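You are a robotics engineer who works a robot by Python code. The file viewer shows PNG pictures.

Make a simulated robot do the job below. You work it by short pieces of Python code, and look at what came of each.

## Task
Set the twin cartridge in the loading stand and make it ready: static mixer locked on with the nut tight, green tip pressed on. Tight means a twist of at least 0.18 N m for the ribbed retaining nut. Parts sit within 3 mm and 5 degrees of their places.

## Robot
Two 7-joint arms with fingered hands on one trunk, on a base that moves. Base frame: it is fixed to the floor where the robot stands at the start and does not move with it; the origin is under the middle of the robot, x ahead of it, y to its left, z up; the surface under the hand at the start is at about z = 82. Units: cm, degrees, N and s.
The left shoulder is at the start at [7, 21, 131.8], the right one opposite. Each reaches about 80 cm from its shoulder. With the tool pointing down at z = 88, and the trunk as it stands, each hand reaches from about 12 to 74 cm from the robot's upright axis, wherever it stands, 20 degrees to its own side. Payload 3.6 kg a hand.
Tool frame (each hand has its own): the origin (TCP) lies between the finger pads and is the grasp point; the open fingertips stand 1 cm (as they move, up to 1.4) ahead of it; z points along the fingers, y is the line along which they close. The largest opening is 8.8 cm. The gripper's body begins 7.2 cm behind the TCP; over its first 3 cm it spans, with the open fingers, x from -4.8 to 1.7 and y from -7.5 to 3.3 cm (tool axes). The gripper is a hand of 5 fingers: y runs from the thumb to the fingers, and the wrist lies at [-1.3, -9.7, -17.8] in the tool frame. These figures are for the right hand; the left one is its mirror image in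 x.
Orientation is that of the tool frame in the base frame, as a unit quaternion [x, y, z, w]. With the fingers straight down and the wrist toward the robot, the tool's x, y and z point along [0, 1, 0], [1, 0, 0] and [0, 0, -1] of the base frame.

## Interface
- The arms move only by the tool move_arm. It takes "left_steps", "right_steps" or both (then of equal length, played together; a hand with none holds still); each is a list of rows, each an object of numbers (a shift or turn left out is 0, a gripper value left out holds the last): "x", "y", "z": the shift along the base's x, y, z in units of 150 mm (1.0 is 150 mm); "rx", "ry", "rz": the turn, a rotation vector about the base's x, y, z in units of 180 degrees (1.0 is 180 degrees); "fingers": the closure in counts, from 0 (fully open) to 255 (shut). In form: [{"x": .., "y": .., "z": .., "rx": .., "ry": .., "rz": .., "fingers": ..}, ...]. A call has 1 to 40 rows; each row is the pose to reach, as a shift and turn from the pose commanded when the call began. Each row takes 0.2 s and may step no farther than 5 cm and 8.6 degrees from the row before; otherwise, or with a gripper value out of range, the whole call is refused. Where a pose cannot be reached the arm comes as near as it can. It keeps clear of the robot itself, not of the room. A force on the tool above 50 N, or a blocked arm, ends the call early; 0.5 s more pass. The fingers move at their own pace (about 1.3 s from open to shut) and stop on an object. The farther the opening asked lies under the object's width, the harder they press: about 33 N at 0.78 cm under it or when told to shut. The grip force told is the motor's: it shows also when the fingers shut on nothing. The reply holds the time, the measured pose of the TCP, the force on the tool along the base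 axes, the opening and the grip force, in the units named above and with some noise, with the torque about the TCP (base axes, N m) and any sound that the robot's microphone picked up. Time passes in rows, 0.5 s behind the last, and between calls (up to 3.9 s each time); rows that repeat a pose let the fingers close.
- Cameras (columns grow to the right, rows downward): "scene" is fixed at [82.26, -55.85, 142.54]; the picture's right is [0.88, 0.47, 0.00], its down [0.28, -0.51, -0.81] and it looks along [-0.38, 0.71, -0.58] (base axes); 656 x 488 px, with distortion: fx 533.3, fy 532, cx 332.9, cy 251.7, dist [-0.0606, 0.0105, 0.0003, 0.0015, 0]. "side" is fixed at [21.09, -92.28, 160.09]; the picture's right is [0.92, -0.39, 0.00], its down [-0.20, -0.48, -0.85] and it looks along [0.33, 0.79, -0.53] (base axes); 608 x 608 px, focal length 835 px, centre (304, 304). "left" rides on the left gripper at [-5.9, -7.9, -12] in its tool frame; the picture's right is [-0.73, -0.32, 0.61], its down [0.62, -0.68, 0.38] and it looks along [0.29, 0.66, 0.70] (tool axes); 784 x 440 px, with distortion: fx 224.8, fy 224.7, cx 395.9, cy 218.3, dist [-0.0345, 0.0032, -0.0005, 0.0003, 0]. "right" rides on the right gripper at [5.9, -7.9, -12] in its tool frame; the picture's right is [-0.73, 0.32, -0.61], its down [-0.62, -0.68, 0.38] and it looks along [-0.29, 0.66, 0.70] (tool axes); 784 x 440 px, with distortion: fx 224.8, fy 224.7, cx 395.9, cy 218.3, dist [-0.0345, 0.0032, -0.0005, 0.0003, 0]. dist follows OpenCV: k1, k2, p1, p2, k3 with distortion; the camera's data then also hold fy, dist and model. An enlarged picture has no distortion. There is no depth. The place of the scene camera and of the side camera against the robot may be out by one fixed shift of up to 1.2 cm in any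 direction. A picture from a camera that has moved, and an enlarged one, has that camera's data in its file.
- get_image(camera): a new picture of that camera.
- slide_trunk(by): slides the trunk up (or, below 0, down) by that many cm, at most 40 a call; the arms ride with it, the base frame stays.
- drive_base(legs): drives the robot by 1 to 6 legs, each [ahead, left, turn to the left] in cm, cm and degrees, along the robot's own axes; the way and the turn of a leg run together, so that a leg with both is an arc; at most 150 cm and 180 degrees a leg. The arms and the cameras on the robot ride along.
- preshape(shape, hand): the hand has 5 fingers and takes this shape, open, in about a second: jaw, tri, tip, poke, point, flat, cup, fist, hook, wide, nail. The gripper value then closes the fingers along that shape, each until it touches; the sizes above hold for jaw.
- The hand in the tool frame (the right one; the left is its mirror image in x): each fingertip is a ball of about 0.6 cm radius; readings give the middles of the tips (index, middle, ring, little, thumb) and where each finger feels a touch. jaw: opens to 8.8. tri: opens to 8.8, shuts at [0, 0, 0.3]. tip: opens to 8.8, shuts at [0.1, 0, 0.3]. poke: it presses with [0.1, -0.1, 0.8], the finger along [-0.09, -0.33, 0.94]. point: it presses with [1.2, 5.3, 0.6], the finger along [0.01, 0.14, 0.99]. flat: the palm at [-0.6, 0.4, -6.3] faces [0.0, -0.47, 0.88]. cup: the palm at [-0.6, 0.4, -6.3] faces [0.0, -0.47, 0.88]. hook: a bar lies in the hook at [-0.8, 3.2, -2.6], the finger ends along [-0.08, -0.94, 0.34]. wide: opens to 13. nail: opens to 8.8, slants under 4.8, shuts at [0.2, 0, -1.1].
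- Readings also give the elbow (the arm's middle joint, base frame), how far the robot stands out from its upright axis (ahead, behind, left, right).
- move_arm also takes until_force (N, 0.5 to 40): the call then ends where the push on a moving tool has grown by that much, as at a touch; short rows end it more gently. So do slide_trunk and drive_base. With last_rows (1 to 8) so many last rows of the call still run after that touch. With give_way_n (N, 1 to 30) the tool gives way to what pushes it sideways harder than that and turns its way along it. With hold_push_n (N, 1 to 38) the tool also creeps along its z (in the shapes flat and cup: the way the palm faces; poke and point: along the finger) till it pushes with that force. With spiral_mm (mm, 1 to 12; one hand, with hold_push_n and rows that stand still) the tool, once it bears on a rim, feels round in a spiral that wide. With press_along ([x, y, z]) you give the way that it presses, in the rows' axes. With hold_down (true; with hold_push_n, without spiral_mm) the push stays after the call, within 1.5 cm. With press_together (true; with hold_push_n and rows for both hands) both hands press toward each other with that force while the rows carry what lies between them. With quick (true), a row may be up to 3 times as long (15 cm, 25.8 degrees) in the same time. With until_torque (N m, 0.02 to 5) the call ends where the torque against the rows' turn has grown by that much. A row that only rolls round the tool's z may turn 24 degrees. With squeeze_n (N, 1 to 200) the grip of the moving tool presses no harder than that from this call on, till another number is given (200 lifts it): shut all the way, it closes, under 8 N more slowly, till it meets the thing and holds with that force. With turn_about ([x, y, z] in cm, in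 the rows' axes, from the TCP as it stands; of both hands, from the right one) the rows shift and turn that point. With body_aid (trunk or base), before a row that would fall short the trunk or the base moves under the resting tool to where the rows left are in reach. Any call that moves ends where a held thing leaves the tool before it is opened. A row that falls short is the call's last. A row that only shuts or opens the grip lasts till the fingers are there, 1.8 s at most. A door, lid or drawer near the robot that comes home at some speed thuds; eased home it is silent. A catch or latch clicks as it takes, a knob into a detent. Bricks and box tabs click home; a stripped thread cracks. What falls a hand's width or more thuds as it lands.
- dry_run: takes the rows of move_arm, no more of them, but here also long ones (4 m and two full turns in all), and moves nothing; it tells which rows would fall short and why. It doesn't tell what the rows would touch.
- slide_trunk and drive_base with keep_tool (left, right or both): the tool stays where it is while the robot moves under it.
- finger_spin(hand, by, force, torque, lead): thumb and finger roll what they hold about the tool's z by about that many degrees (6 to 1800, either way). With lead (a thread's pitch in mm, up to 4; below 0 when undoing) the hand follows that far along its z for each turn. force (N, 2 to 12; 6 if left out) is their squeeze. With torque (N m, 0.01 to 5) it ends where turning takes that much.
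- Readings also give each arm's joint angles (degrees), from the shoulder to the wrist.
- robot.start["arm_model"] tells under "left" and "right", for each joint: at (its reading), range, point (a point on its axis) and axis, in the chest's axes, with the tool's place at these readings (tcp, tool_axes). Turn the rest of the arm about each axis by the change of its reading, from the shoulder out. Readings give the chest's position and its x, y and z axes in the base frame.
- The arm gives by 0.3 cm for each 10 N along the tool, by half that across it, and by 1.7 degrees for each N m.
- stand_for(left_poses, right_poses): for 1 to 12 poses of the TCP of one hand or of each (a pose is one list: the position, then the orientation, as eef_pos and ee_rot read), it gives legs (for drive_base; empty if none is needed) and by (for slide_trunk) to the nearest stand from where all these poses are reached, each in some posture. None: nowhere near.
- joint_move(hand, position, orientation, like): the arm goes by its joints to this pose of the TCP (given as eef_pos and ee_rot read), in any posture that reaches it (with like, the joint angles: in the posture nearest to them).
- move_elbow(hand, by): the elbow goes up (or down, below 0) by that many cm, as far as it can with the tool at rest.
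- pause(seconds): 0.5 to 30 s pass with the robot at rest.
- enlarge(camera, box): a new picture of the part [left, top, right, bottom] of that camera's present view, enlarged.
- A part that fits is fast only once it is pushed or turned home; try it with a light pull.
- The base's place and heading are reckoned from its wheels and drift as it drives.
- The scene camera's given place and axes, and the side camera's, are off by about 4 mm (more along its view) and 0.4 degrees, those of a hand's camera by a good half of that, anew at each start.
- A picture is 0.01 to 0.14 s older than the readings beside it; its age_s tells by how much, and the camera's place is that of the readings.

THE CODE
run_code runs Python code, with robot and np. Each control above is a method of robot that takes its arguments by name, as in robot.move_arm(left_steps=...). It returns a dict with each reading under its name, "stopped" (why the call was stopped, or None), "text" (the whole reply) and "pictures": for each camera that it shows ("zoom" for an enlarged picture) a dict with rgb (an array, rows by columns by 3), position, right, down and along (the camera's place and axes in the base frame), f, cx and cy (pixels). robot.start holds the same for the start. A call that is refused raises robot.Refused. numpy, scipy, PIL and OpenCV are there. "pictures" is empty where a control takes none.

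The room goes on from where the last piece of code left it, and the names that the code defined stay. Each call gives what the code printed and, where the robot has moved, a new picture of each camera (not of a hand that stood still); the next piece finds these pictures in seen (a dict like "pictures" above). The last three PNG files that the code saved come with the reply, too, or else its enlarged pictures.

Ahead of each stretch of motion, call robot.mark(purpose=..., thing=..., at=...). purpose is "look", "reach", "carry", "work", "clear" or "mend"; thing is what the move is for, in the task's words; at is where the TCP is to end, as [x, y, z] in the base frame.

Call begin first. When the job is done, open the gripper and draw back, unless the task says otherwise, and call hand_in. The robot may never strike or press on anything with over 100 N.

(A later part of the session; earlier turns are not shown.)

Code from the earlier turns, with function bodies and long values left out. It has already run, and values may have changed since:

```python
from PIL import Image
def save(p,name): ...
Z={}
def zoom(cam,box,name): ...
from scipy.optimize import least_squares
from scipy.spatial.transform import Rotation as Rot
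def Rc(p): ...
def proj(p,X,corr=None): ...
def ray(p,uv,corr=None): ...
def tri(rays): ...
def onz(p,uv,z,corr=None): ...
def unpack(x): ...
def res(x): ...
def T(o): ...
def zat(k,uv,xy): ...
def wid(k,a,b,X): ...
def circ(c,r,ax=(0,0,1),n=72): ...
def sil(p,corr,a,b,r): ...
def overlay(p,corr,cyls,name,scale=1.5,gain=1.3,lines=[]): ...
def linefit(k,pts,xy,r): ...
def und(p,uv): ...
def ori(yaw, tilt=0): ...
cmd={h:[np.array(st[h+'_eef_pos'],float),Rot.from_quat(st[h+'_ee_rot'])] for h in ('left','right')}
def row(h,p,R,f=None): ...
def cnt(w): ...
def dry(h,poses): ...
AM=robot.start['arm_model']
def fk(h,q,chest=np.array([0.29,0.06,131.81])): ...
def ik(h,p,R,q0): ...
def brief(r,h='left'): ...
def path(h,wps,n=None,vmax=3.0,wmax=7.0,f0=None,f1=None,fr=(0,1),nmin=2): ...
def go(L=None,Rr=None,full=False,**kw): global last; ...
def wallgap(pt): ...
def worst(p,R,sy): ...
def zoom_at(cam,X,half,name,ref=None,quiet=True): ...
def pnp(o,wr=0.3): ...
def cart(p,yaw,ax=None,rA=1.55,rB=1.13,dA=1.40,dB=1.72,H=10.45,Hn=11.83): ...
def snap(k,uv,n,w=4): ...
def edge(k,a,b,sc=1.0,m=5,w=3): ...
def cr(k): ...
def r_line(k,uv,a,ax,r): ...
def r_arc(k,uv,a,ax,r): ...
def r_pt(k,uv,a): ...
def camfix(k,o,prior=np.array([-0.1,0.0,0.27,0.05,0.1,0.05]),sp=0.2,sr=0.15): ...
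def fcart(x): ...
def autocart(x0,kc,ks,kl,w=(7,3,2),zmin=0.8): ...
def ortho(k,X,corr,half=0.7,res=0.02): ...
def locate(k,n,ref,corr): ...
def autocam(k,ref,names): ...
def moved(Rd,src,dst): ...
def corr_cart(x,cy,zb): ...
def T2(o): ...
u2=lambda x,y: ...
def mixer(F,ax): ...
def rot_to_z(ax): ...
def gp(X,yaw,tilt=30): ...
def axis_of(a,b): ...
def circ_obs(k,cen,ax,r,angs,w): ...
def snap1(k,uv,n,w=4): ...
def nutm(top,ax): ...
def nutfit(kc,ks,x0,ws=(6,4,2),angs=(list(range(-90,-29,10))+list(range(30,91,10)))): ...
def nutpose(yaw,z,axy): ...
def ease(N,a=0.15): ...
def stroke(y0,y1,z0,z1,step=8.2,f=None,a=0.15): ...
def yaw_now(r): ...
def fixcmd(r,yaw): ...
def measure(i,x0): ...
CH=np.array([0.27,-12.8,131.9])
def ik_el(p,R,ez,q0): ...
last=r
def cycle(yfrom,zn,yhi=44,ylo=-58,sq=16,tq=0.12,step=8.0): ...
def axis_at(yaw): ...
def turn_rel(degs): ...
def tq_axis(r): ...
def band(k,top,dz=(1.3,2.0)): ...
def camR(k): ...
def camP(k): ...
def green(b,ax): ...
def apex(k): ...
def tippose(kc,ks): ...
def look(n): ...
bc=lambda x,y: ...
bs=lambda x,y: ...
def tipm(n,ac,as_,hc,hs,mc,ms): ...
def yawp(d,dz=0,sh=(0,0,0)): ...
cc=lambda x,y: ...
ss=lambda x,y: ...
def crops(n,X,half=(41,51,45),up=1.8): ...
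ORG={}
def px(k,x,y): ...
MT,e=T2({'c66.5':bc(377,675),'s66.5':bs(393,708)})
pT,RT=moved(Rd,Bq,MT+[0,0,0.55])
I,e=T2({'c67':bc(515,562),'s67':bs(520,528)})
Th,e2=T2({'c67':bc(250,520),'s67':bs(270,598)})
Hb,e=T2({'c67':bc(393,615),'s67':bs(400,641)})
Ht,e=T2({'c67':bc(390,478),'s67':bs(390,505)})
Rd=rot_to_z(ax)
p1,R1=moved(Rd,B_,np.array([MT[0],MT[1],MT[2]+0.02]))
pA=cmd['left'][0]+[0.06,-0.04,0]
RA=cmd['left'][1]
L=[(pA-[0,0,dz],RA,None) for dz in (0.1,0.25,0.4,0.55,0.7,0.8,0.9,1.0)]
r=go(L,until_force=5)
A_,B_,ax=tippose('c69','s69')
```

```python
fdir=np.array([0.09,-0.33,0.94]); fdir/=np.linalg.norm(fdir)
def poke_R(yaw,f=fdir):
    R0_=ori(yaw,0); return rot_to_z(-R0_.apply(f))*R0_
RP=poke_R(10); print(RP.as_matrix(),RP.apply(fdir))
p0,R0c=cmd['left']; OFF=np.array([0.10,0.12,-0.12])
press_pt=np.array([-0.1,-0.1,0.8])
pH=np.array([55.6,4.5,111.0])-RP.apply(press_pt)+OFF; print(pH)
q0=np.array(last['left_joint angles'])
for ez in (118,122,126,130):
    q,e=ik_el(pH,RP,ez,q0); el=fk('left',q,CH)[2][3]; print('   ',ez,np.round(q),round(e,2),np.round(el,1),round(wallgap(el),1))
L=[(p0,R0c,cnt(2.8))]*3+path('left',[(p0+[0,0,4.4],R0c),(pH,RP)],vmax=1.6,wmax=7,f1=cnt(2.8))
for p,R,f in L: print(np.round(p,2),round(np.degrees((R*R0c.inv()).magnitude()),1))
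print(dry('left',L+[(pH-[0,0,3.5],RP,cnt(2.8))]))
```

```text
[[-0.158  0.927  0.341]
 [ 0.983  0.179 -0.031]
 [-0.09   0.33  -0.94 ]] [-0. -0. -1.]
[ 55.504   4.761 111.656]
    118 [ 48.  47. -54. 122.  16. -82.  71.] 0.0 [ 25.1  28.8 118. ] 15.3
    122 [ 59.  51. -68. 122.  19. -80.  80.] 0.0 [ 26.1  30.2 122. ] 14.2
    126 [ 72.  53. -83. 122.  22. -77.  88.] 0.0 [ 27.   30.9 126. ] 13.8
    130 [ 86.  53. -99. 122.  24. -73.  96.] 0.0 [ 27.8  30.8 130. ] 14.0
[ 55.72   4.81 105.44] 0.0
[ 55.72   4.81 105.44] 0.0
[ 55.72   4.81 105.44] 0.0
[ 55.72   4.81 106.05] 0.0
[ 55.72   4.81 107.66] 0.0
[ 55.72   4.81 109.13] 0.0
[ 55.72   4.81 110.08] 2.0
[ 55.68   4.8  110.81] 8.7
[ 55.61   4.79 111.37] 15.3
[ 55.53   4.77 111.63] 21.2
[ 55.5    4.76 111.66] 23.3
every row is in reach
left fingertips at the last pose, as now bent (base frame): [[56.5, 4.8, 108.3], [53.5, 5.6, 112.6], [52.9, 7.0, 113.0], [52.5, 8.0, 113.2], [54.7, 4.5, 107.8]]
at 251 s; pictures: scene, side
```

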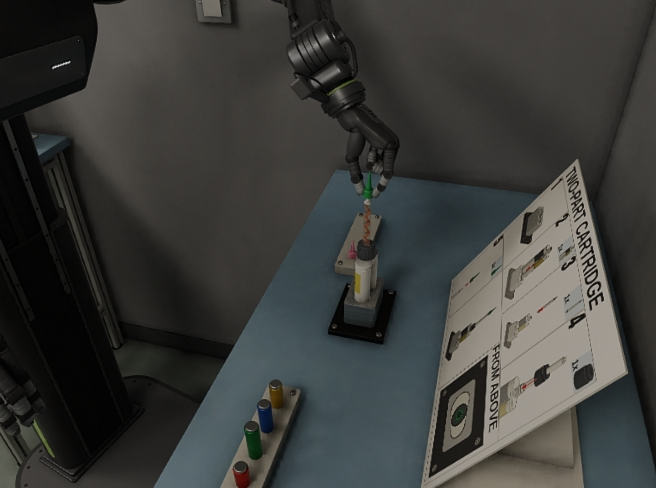

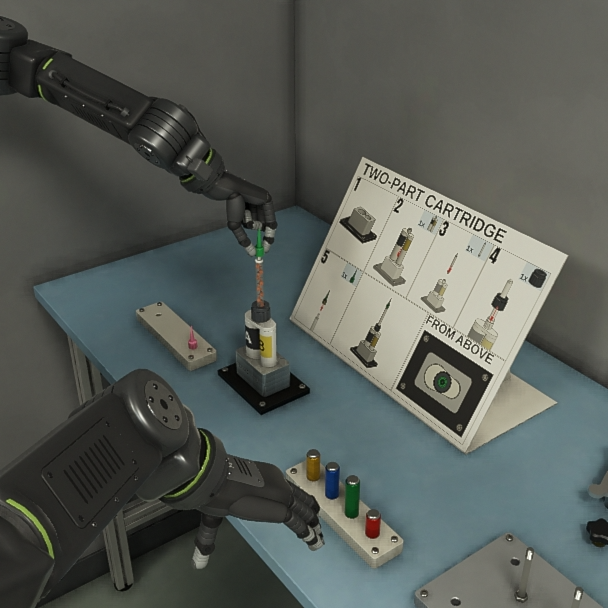

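```python
print(AM['left']['range'])
robot.mark(purpose='clear',thing='green tip',at=[float(v) for v in pH])
r=go(L); print([l for l in r['text'].split('\n') if 'heard' in l or 'joint angles' in l])
look(70); A_,B_,ax=tippose('c70','s70')
```

```text
[[-66.0, 170.0], [-23.0, 147.0], [-147.0, 147.0], [2.0, 144.0], [-164.0, 164.0], [-81.0, 81.0], [-172.0, 172.0]]
t 254.6 stop None | pos [55.67, 4.83, 111.78] F [-0.2, -0.1, 0.8] T [0.02, 0.02, 0.02] w 2.65 gf 0.1
['left_joint angles: [89.0, 52.9, -101.2, 122.8, 24.8, -72.7, 96.8]', 'right_joint angles: [90.3, 88.8, -120.0, 140.8, -151.4, 55.4, -106.4]']
c70 apex [ 55.667   4.456 108.682] hub [ 55.584   4.559 104.649] axis [ 0.021 -0.025  0.999] lean 1.9
at 255 s; pictures: scene, left, side, bc70.png, bs70.png, l70.png
```

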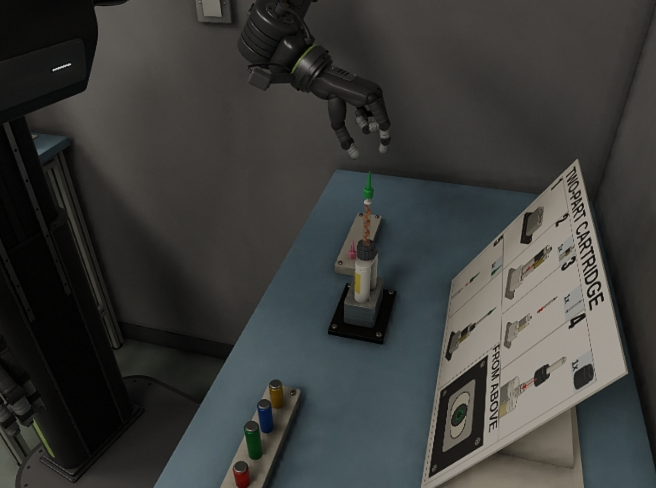

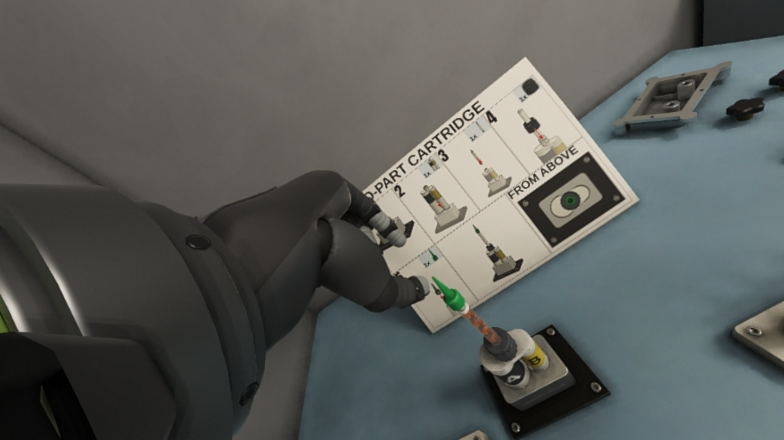

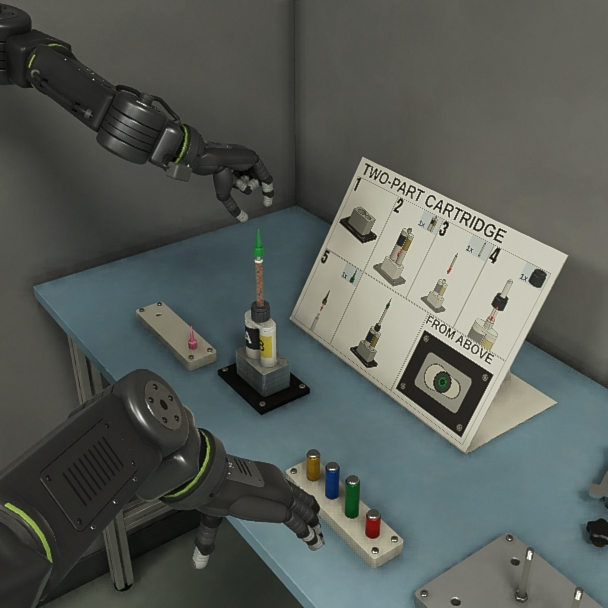

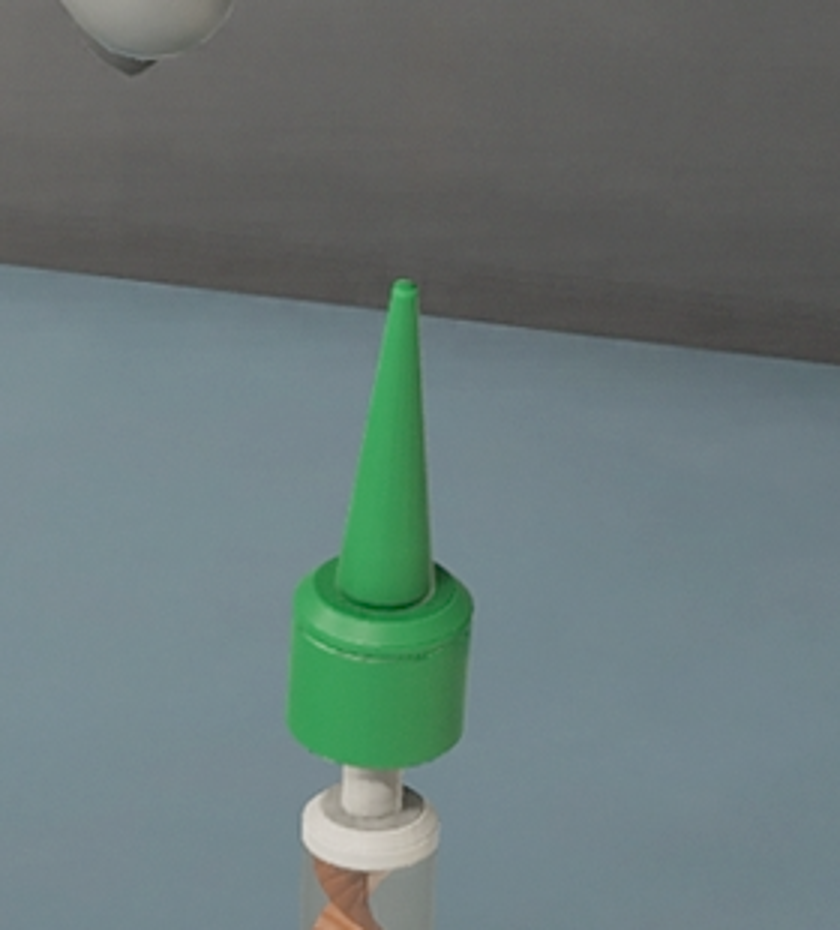

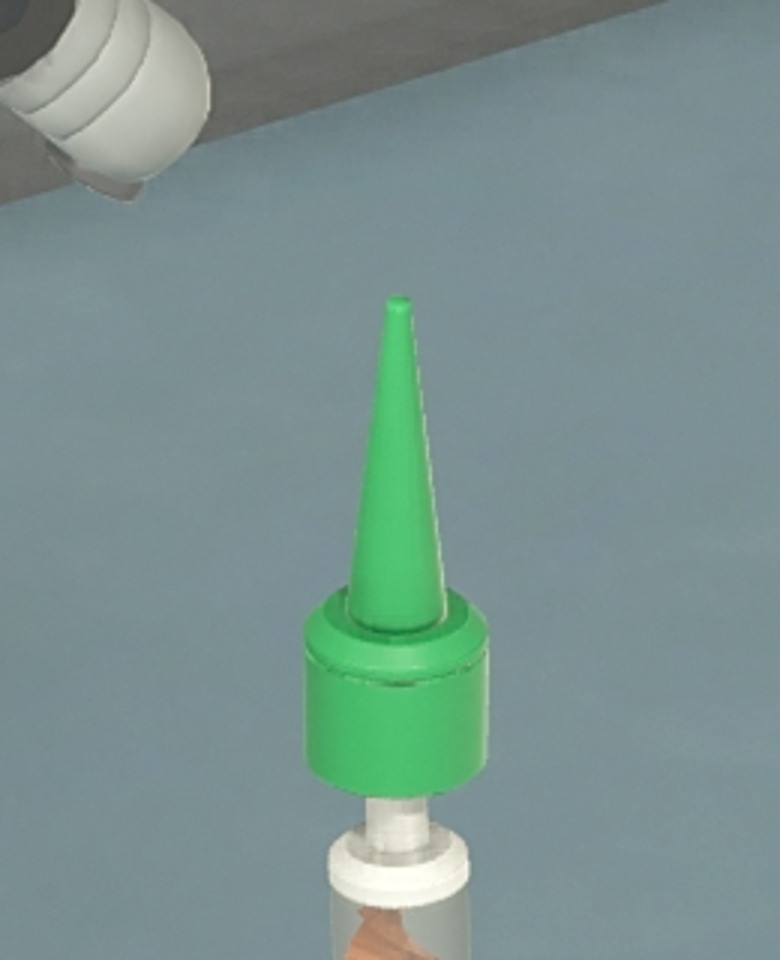

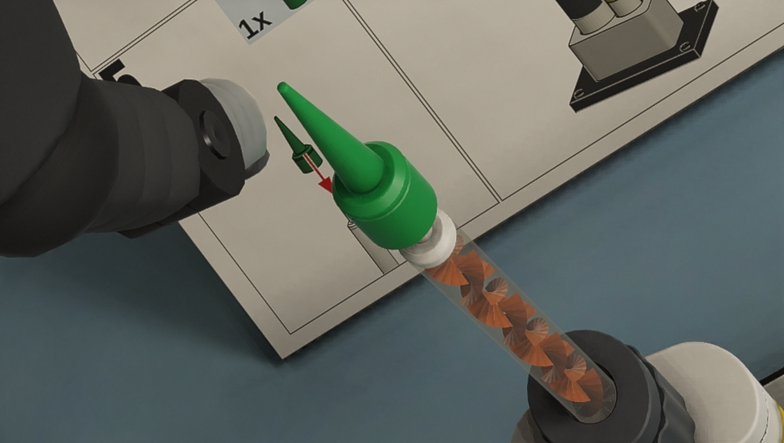

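```python
robot.mark(purpose='reach',thing='green tip',at=[55.6,4.8,109.4])
r=robot.preshape(shape='poke',hand='left'); last=r; print(r['text'])
def look2(n,zc=108.3):
    X=np.array([55.6,4.5,zc])
    zoom_at('left',X,45,f'l{n}'); zoom_at('scene',X,41,f'c{n}'); zoom_at('side',X,51,f's{n}')
    for k in (f'c{n}',f's{n}'):
        z=Z[k]; u,v=np.round(proj(z,X,cr(k))).astype(int); ORG[k]=(u-150,v-200)
        im=np.asarray(z['rgb']).astype(float); im=np.clip(255*(im/255)**0.65*1.15,0,255).astype(np.uint8)
        Image.fromarray(im).crop((u-150,v-200,u+150,v+200)).resize((900,1200),Image.BICUBIC).save('b'+k+'.png')
    save(Z[f'l{n}'],f'l{n}.png')
def p3(k,x,y): return (ORG[k][0]+(x+.5)/3-.5,ORG[k][1]+(y+.5)/3-.5)
look2(71)
```

```text
time_s: 256.2
left_eef_pos: [55.66, 4.82, 111.76]
left_ee_rot: [0.634, 0.753, 0.1, 0.144]
left_wrist_force: [0.9, -0.2, 0.3]
left_torque: [-0.01, 0.0, 0.02]
left_gripper_width: 0.0
left_finger_force: 0.0
left_shape: poke
left_fingertips: [[-0.11, 0.54, 0.39], [0.86, -0.28, -3.83], [2.16, -0.55, -4.38], [3.35, -0.59, -4.62], [-0.9, 0.16, -3.26]]
left_joint angles: [89.0, 52.9, -101.2, 122.8, 24.8, -72.7, 96.9]
left_elbow: [27.71, 30.99, 130.3]
right_eef_pos: [37.84, -41.97, 101.82]
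right_ee_rot: [0.708, 0.707, 0.0, 0.0]
right_wrist_force: [0.1, -0.1, -0.4]
right_torque: [-0.01, -0.01, 0.03]
right_gripper_width: 8.77
right_finger_force: 0.1
right_shape: jaw
right_fingertips: [[0.49, 5.0, 0.15], [-1.01, 4.95, 0.35], [-2.27, 4.96, 0.01], [-3.62, 4.82, -1.63], [-0.08, -5.06, 0.05]]
right_joint angles: [90.3, 88.8, -120.0, 140.8, -151.4, 55.4, -106.4]
right_elbow: [10.47, -64.33, 129.83]
trunk travel left (down, up): [-85.3, 8.7]
robot x, y, heading: [-0.2, -12.69, 0.4]
stands out: [58.3, 26.7, 50.4, 58.3]
chest position: [0.36, -12.82, 131.29]
chest axes: [[1.0, 0.0045, -0.0021], [-0.0045, 1.0, 0.0004], [0.0021, -0.0004, 1.0]]
stops so far: 1
at 256 s; pictures: scene, left, side, bc71.png, bs71.png, l71.png
```

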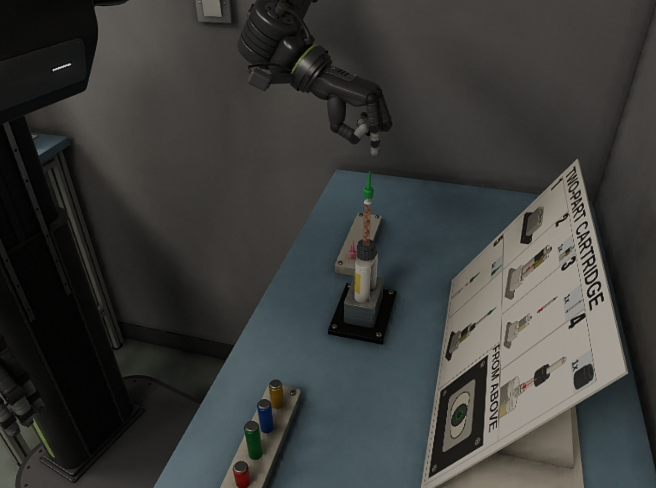

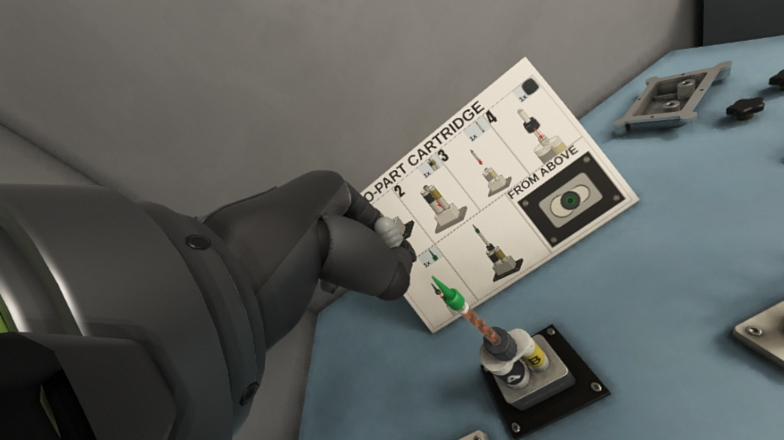

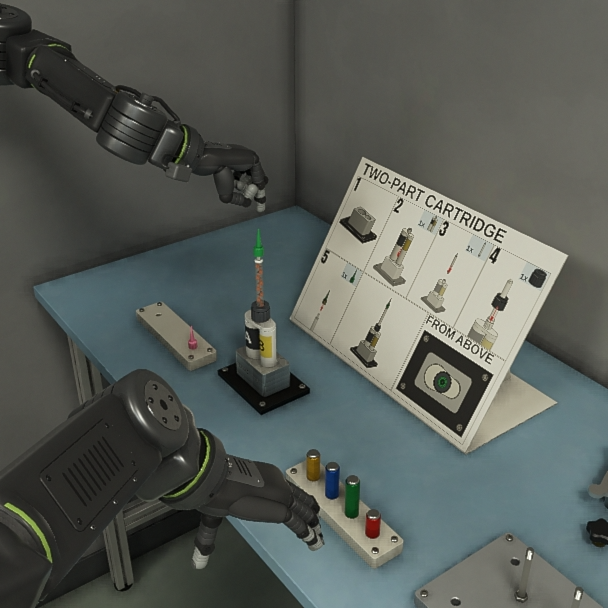

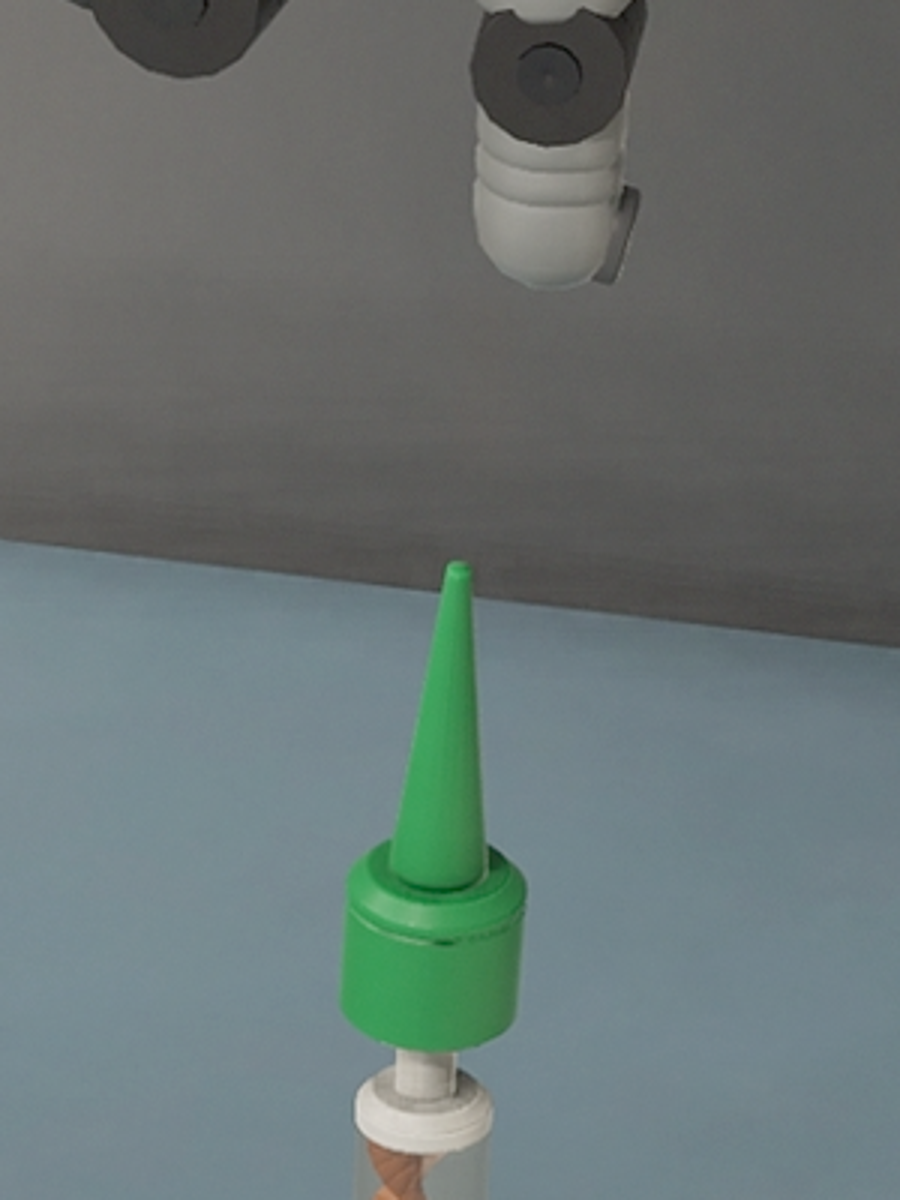

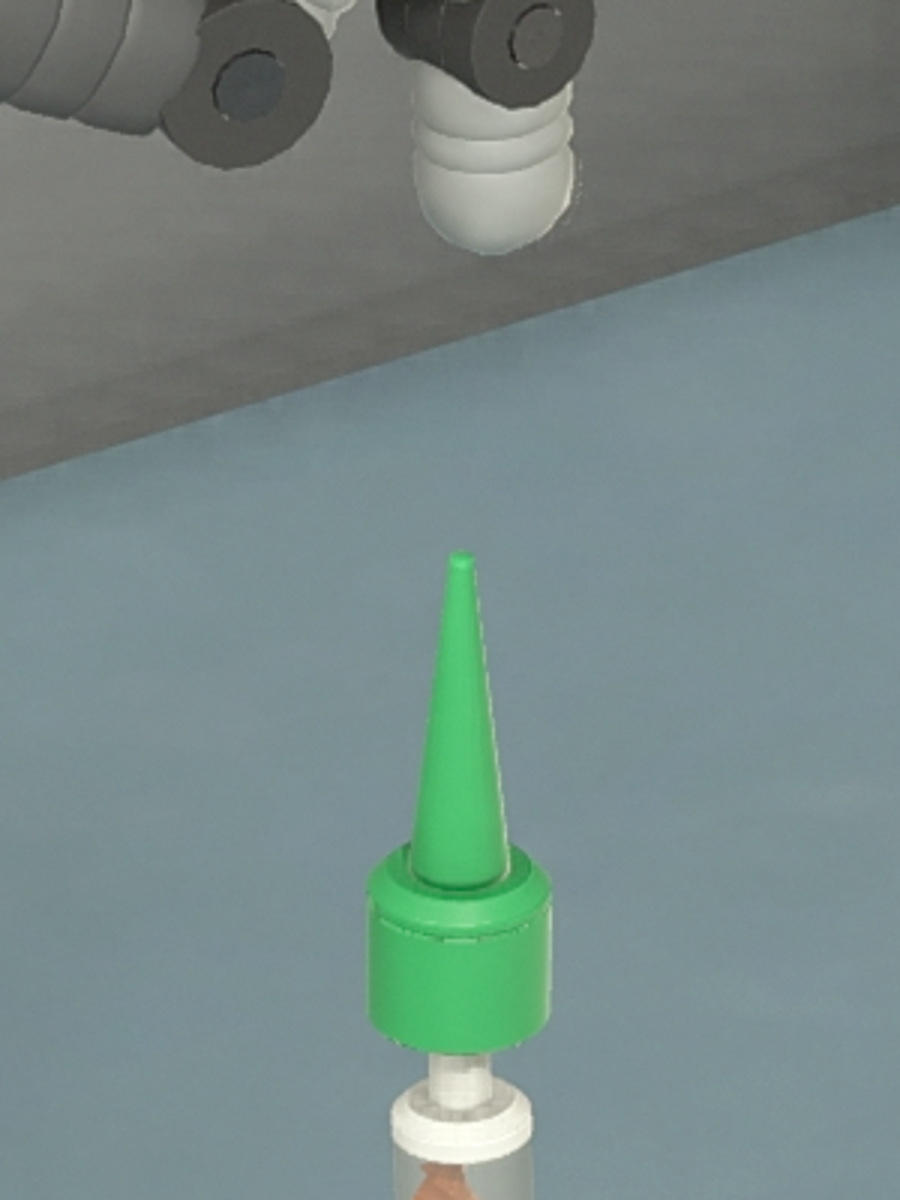

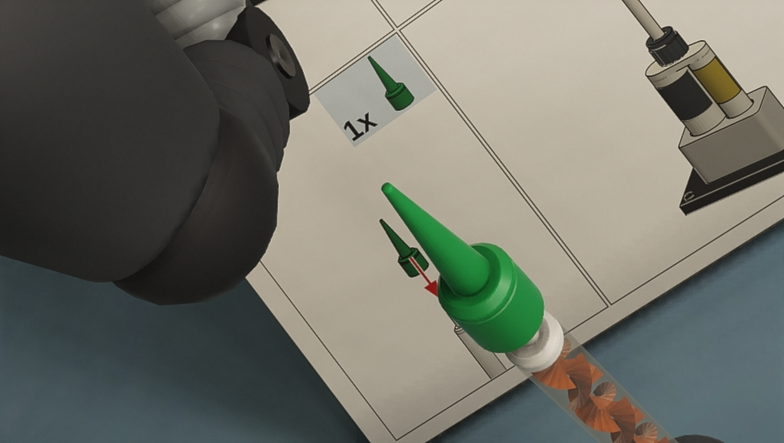

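```python
I,e=T2({'c71':p3('c71',547,217),'s71':p3('s71',493,176)}); AP,e2=T2({'c71':p3('c71',459,565),'s71':p3('s71',462,554)}); print('ball',I,e,'apex',AP,e2)
Rt=Rot.from_quat(last['left_ee_rot']); print('read',np.array(last['left_eef_pos'])+Rt.apply(last['left_fingertips'][0]))
aim=np.array([AP[0]-0.03,AP[1]+0.02,AP[2]+0.56+0.35])
p1=cmd['left'][0]+aim-I; print(aim-I)
robot.mark(purpose='reach',thing='green tip',at=[float(v) for v in p1])
p0=cmd['left'][0]
r=go(path('left',[(np.array([p1[0],p1[1],p1[2]+0.8]),RP),(p1,RP)],n=5))
look2(72)
```

```text
ball [ 56.147   4.786 111.597] [array([ 0.7, -2.6]), array([0.5, 2.6])] apex [ 55.686   4.456 108.679] [array([ 0.4, -1.4]), array([0.3, 1.4])]
read [ 56.311   4.794 111.584]
[-0.491 -0.31  -2.008]
t 257.8 stop None | pos [54.89, 4.46, 109.74] F [0.0, -0.5, 0.3] T [0.01, 0.01, 0.02] w 0.0 gf 0.0
at 258 s; pictures: scene, left, side, bc72.png, bs72.png, l72.png
```

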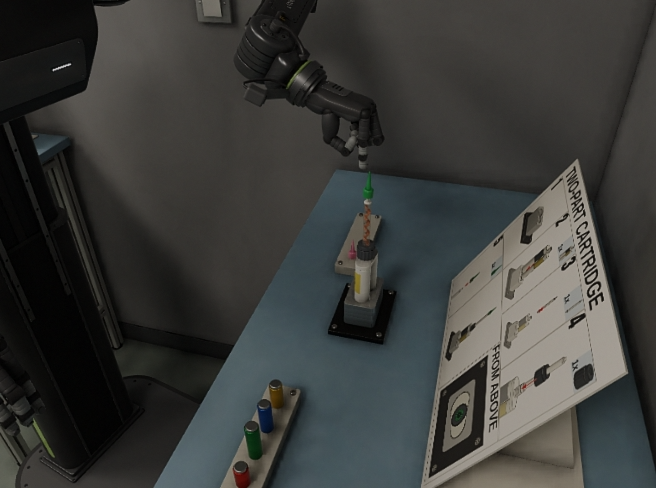

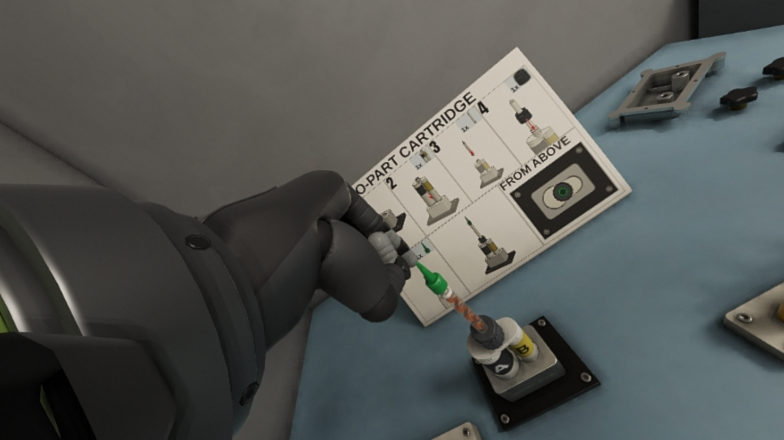

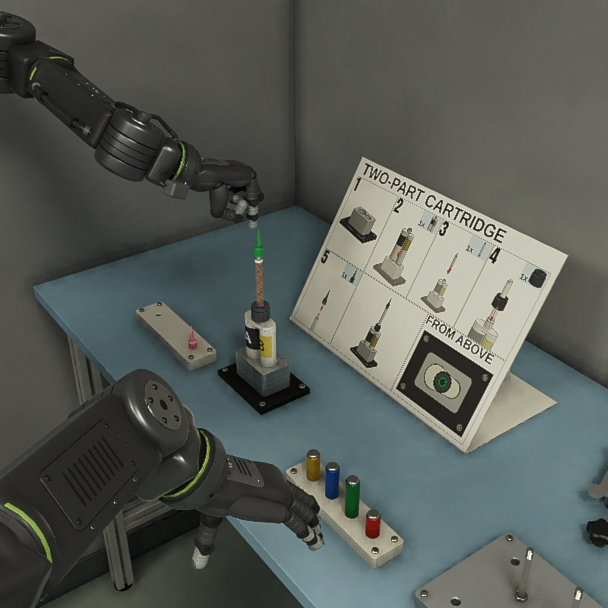

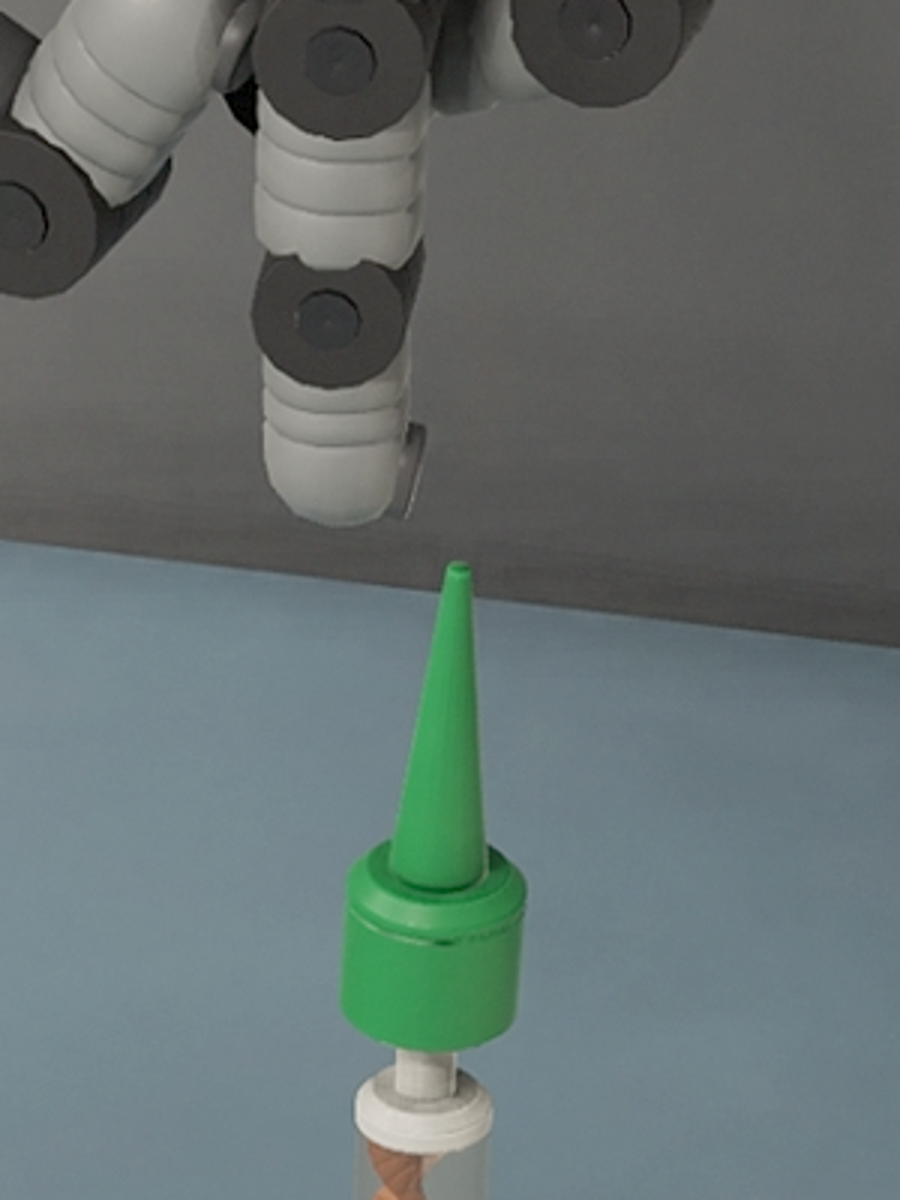

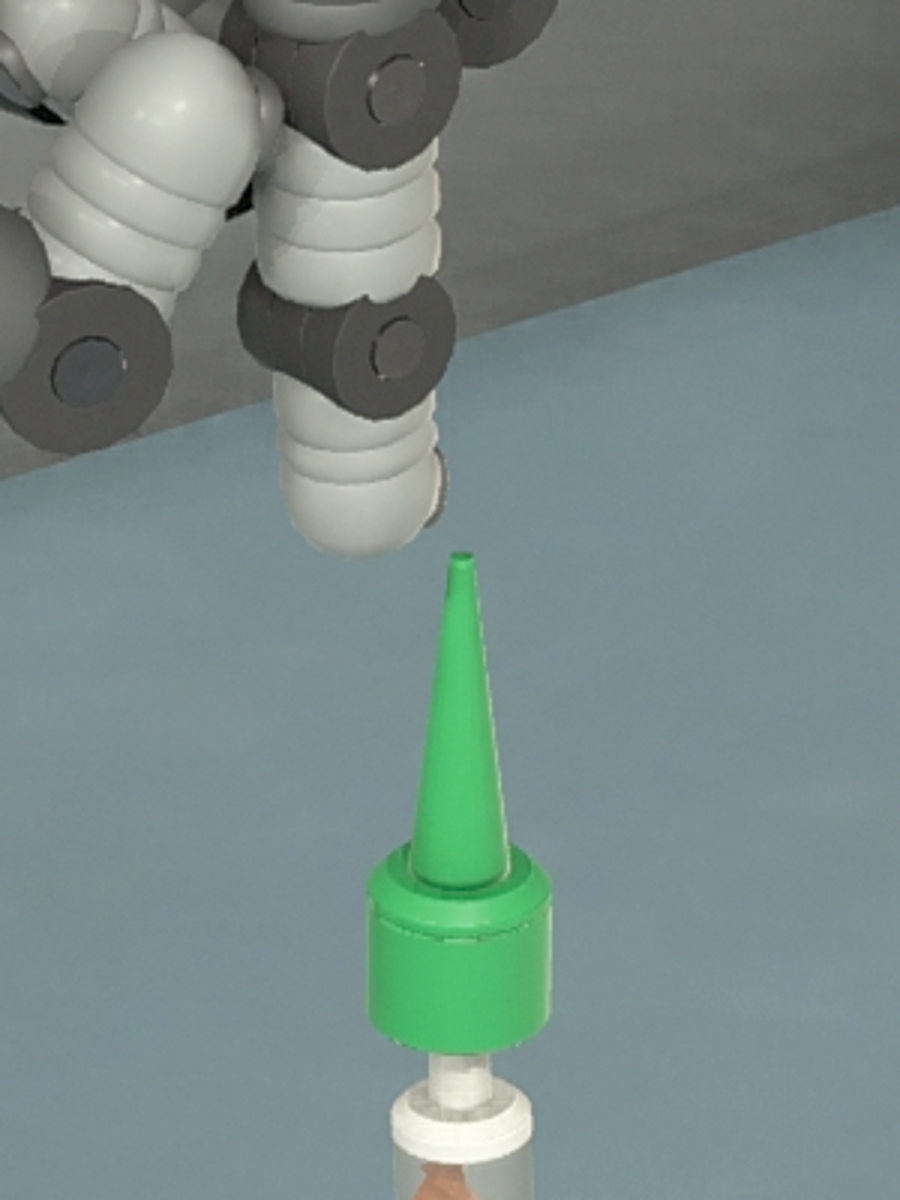

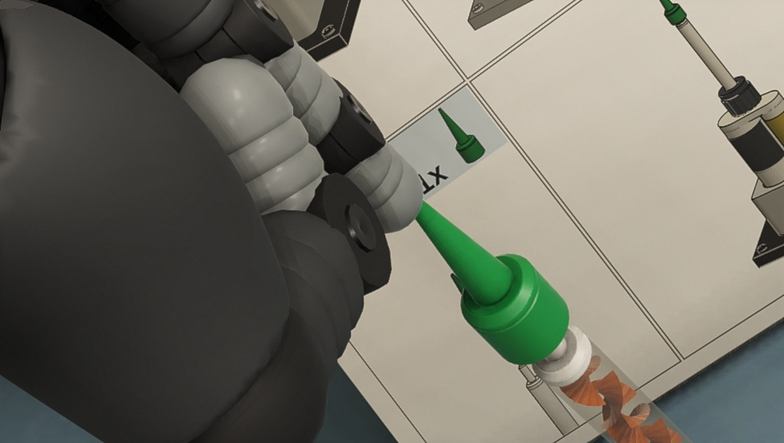

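```python
print(last['text'][:520])
I,e=T2({'c72':p3('c72',336,456),'s72':p3('s72',358,479)}); AP,e2=T2({'c72':p3('c72',459,565),'s72':p3('s72',462,554)}); print('ball',I,e,'apex',AP,e2)
Rt=Rot.from_quat(last['left_ee_rot']); print('read',np.array(last['left_eef_pos'])+Rt.apply(last['left_fingertips'][0]),'cmd',cmd['left'][0],np.degrees((Rt*RP.inv()).as_rotvec()))
DIP,e=T2({'c72':p3('c72',329,319),'s72':p3('s72',397,348)}); PIP,e=T2({'c72':p3('c72',339,60),'s72':p3('s72',396,89)}); print(DIP,PIP)
zoom_at('scene',[54.5,4.5,112],55,'cx'); zoom_at('side',[54.5,4.5,112],68,'sx')
```

```text
time_s: 257.8
left_eef_pos: [54.89, 4.46, 109.74]
left_ee_rot: [0.634, 0.753, 0.1, 0.144]
left_wrist_force: [0.0, -0.5, 0.3]
left_torque: [0.01, 0.01, 0.02]
left_gripper_width: 0.0
left_finger_force: 0.0
left_shape: poke
left_fingertips: [[-0.18, -0.07, 0.23], [0.76, -0.28, -4.02], [2.08, -0.55, -4.6], [3.18, -0.67, -5.19], [-0.49, -0.28, -3.41]]
left_joint angles: [86.1, 52.2, -102.0, 123.0, 21.2, -73.2, 99.0]
left_elbow: [27.83, 30.65, 129.14]
right_eef_pos: [37.83, -41.97, 101.82]
right_ee_rot: [0.708, 0.707, 0.
ball [ 54.766   4.137 109.586] [array([ 0.8, -3.4]), array([0.7, 3.4])] apex [ 55.686   4.456 108.679] [array([ 0.4, -1.4]), array([0.3, 1.4])]
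read [ 54.932   4.263 109.517] cmd [ 55.013   4.452 109.648] [ 0.026 -0.205 -0.185]
[ 54.912   3.59  110.953] [ 54.951   3.533 113.093]
at 258 s; pictures: cx.png, sx.png
```

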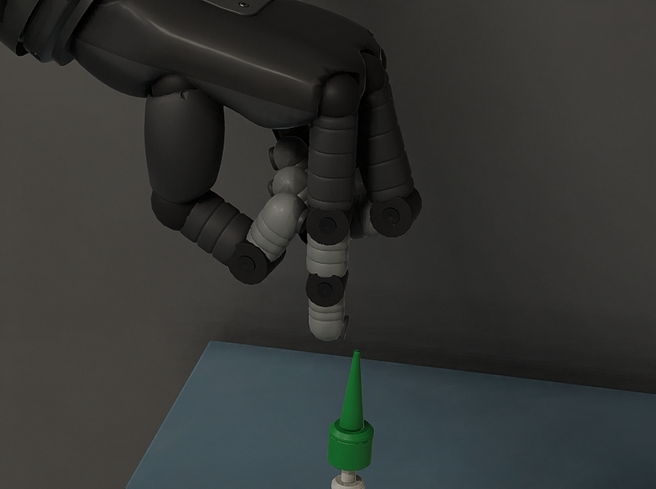

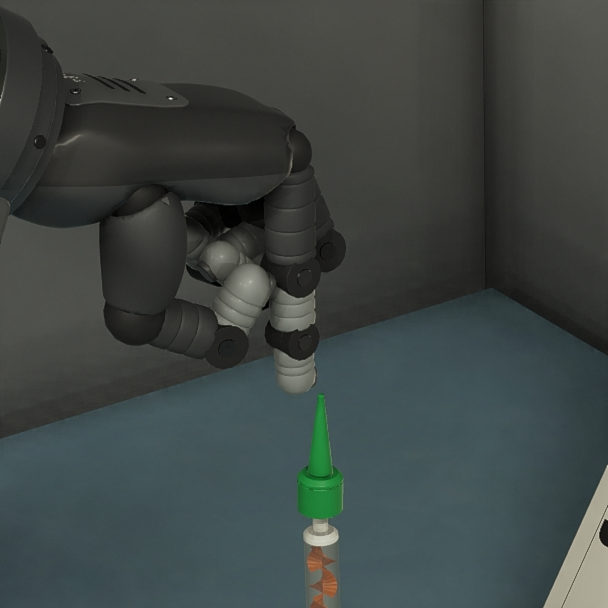

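```python
def xy_u(o,z0):
    f=lambda x:np.array([proj(Z[k],np.array([x[0],x[1],z0]),cr(k))[0]-uv[0] for k,uv in o.items()])
    return np.r_[least_squares(f,[55.5,4.5]).x,z0]
Iu=xy_u({'c72':p3('c72',336,456),'s72':p3('s72',358,479)},109.58); Au=xy_u({'c72':p3('c72',459,565),'s72':p3('s72',462,554)},108.68)
Mu=xy_u({'c72':p3('c72',425,1090),'s72':p3('s72',461,1095)},103.9)
print(Iu,Au,Mu)
d=Au-Iu; d[2]=0; d[:2]+=0.3*(Mu-Au)[:2]; d*=0.92; print(d)
p1=cmd['left'][0]+d
robot.mark(purpose='reach',thing='green tip',at=[float(v) for v in p1])
r=go(path('left',[(p1,RP)],n=4)); print(r['left_fingertips'][0])
look2(73)
```

```text
[ 54.746   4.133 109.58 ] [ 55.677   4.451 108.68 ] [ 55.552   4.51  103.9  ]
[0.822 0.309 0.   ]
t 259.0 stop None | pos [55.95, 4.79, 109.65] F [0.2, 0.3, -0.6] T [0.02, -0.01, -0.02] w 0.0 gf 0.0
[-0.18, -0.07, 0.23]
at 259 s; pictures: scene, left, side, bc73.png, bs73.png, l73.png
```

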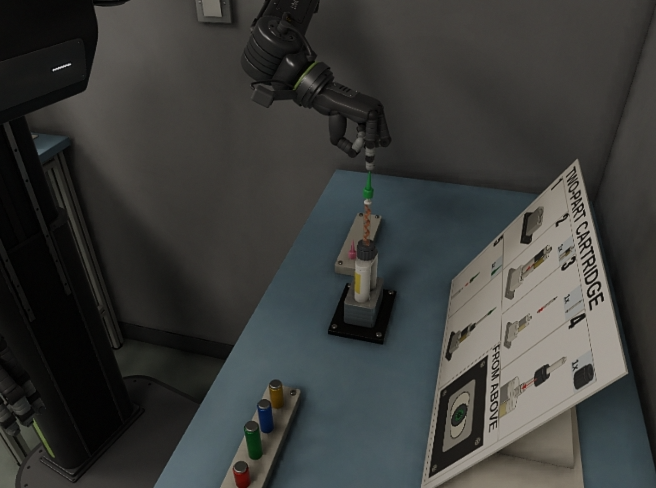

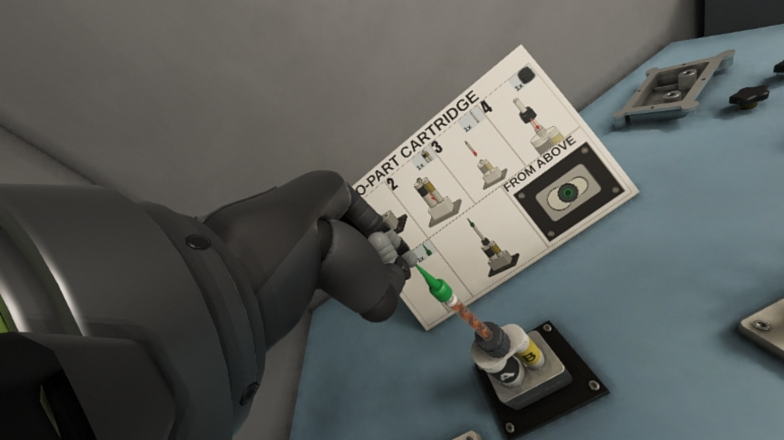

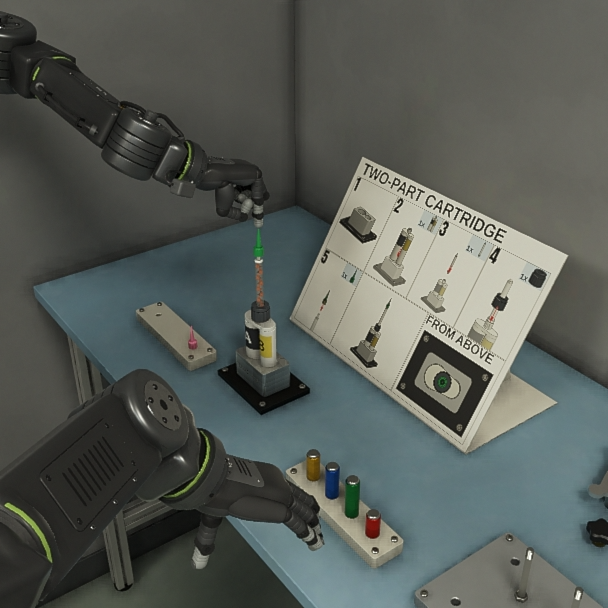

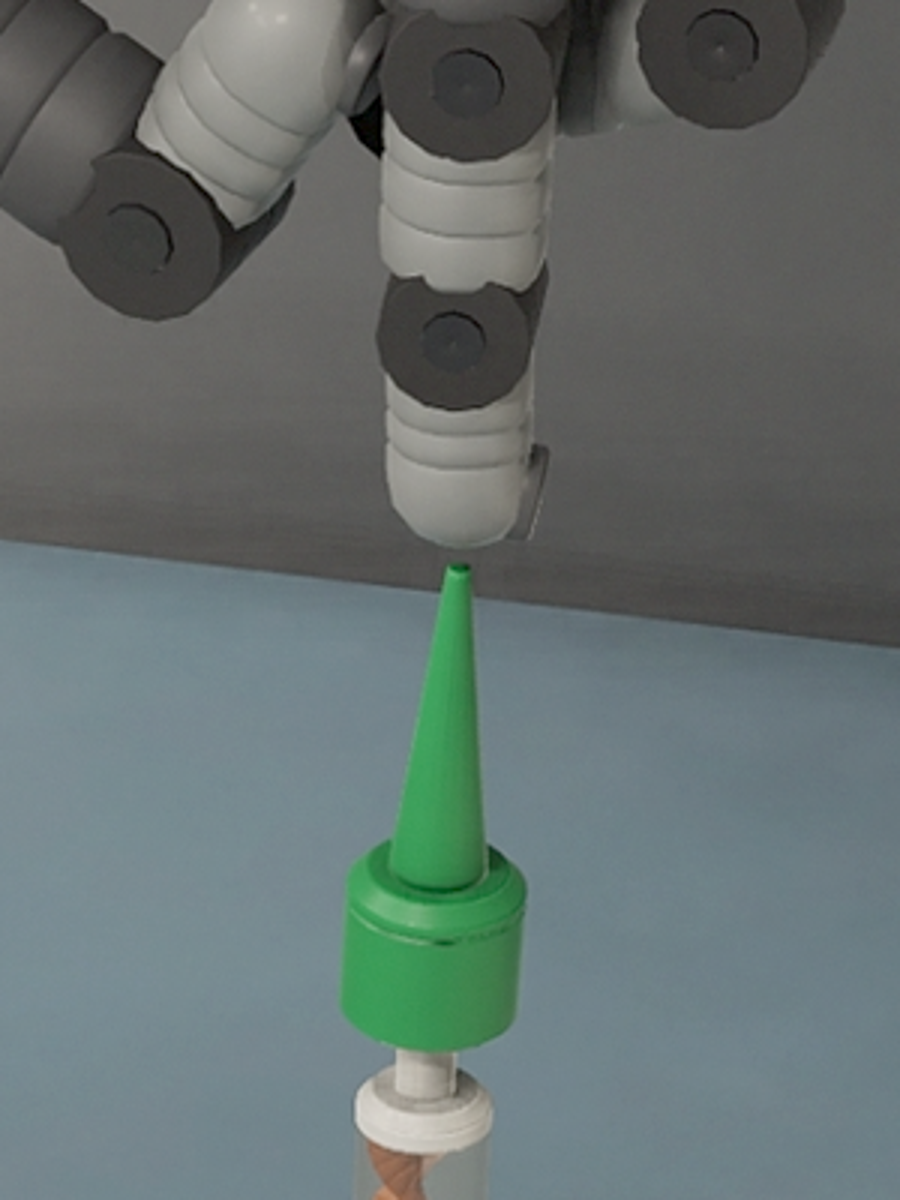

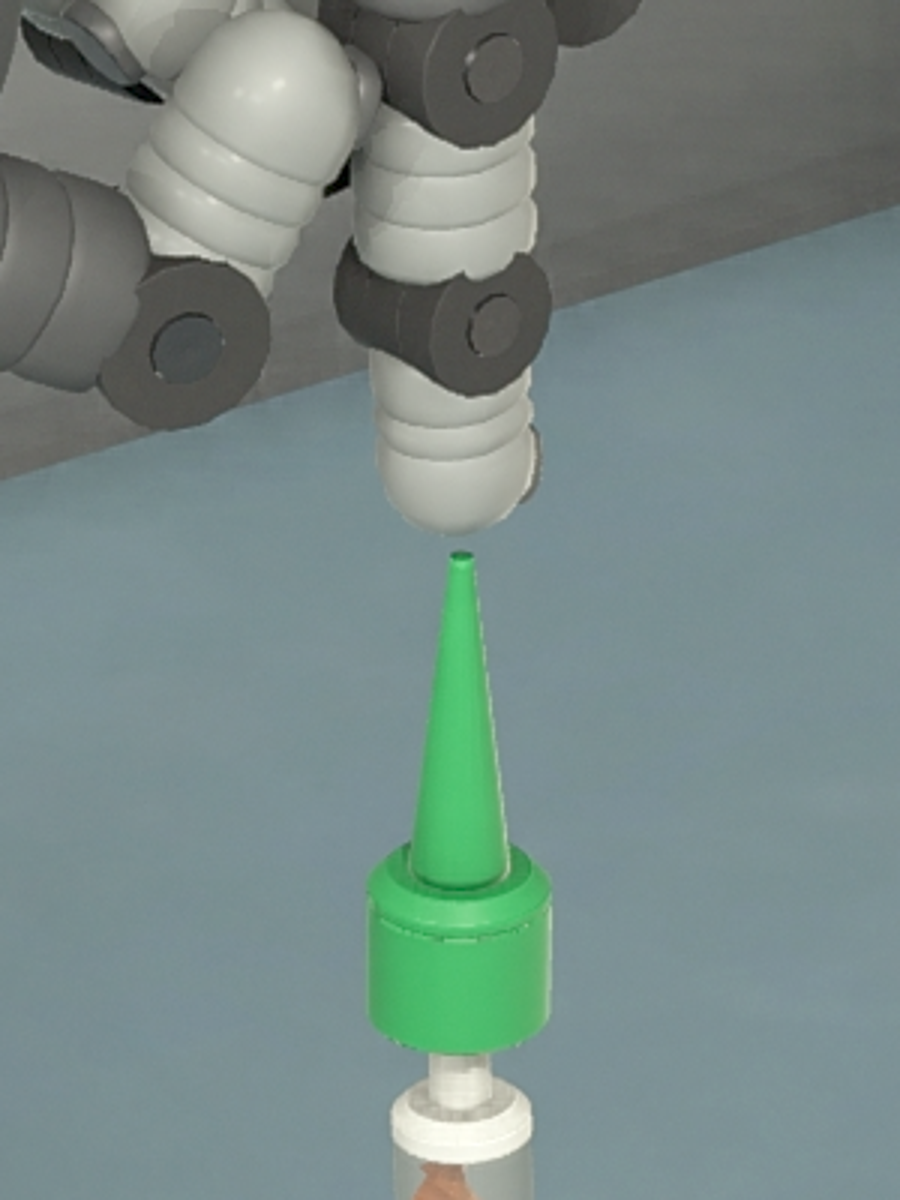

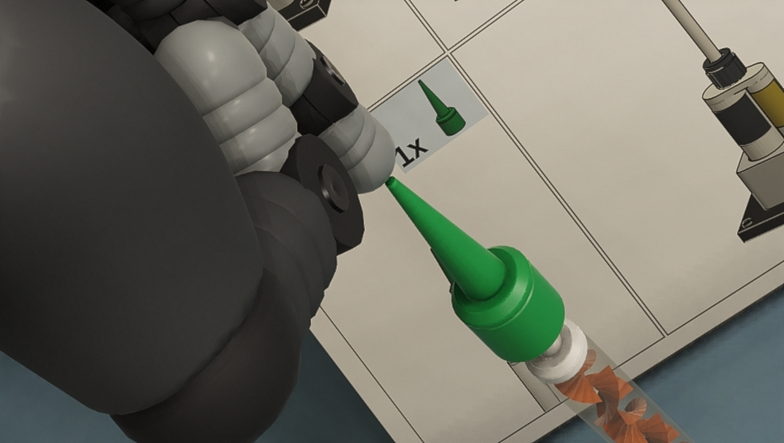

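```python
pP=cmd['left'][0].copy()
robot.mark(purpose='work',thing='green tip',at=[float(v) for v in pP-[0,0,1.3]])
L=[(pP-[0,0,dz],RP,None) for dz in (0.15,0.3,0.42,0.52,0.6)]
r=go(L); print(r['left_fingertips'][0],r.get('left_touch'),[l for l in r['text'].split('\n') if 'heard' in l])
look2(74); A_,B_,ax=tippose('c74','s74')
```

```text
t 260.1 stop None | pos [55.62, 4.68, 109.33] F [-0.2, 0.6, 2.7] T [0.0, -0.03, 0.02] w 0.0 gf 0.0
[-0.16, 0.07, 0.35] [[-0.19, -0.13, 0.65], None, None, None, None] []
c74 apex [ 55.637   4.45  108.364] hub [ 55.587   4.576 104.631] axis [ 0.013 -0.034  0.999] lean 2.1
at 260 s; pictures: scene, left, side, bc74.png, bs74.png, l74.png
```

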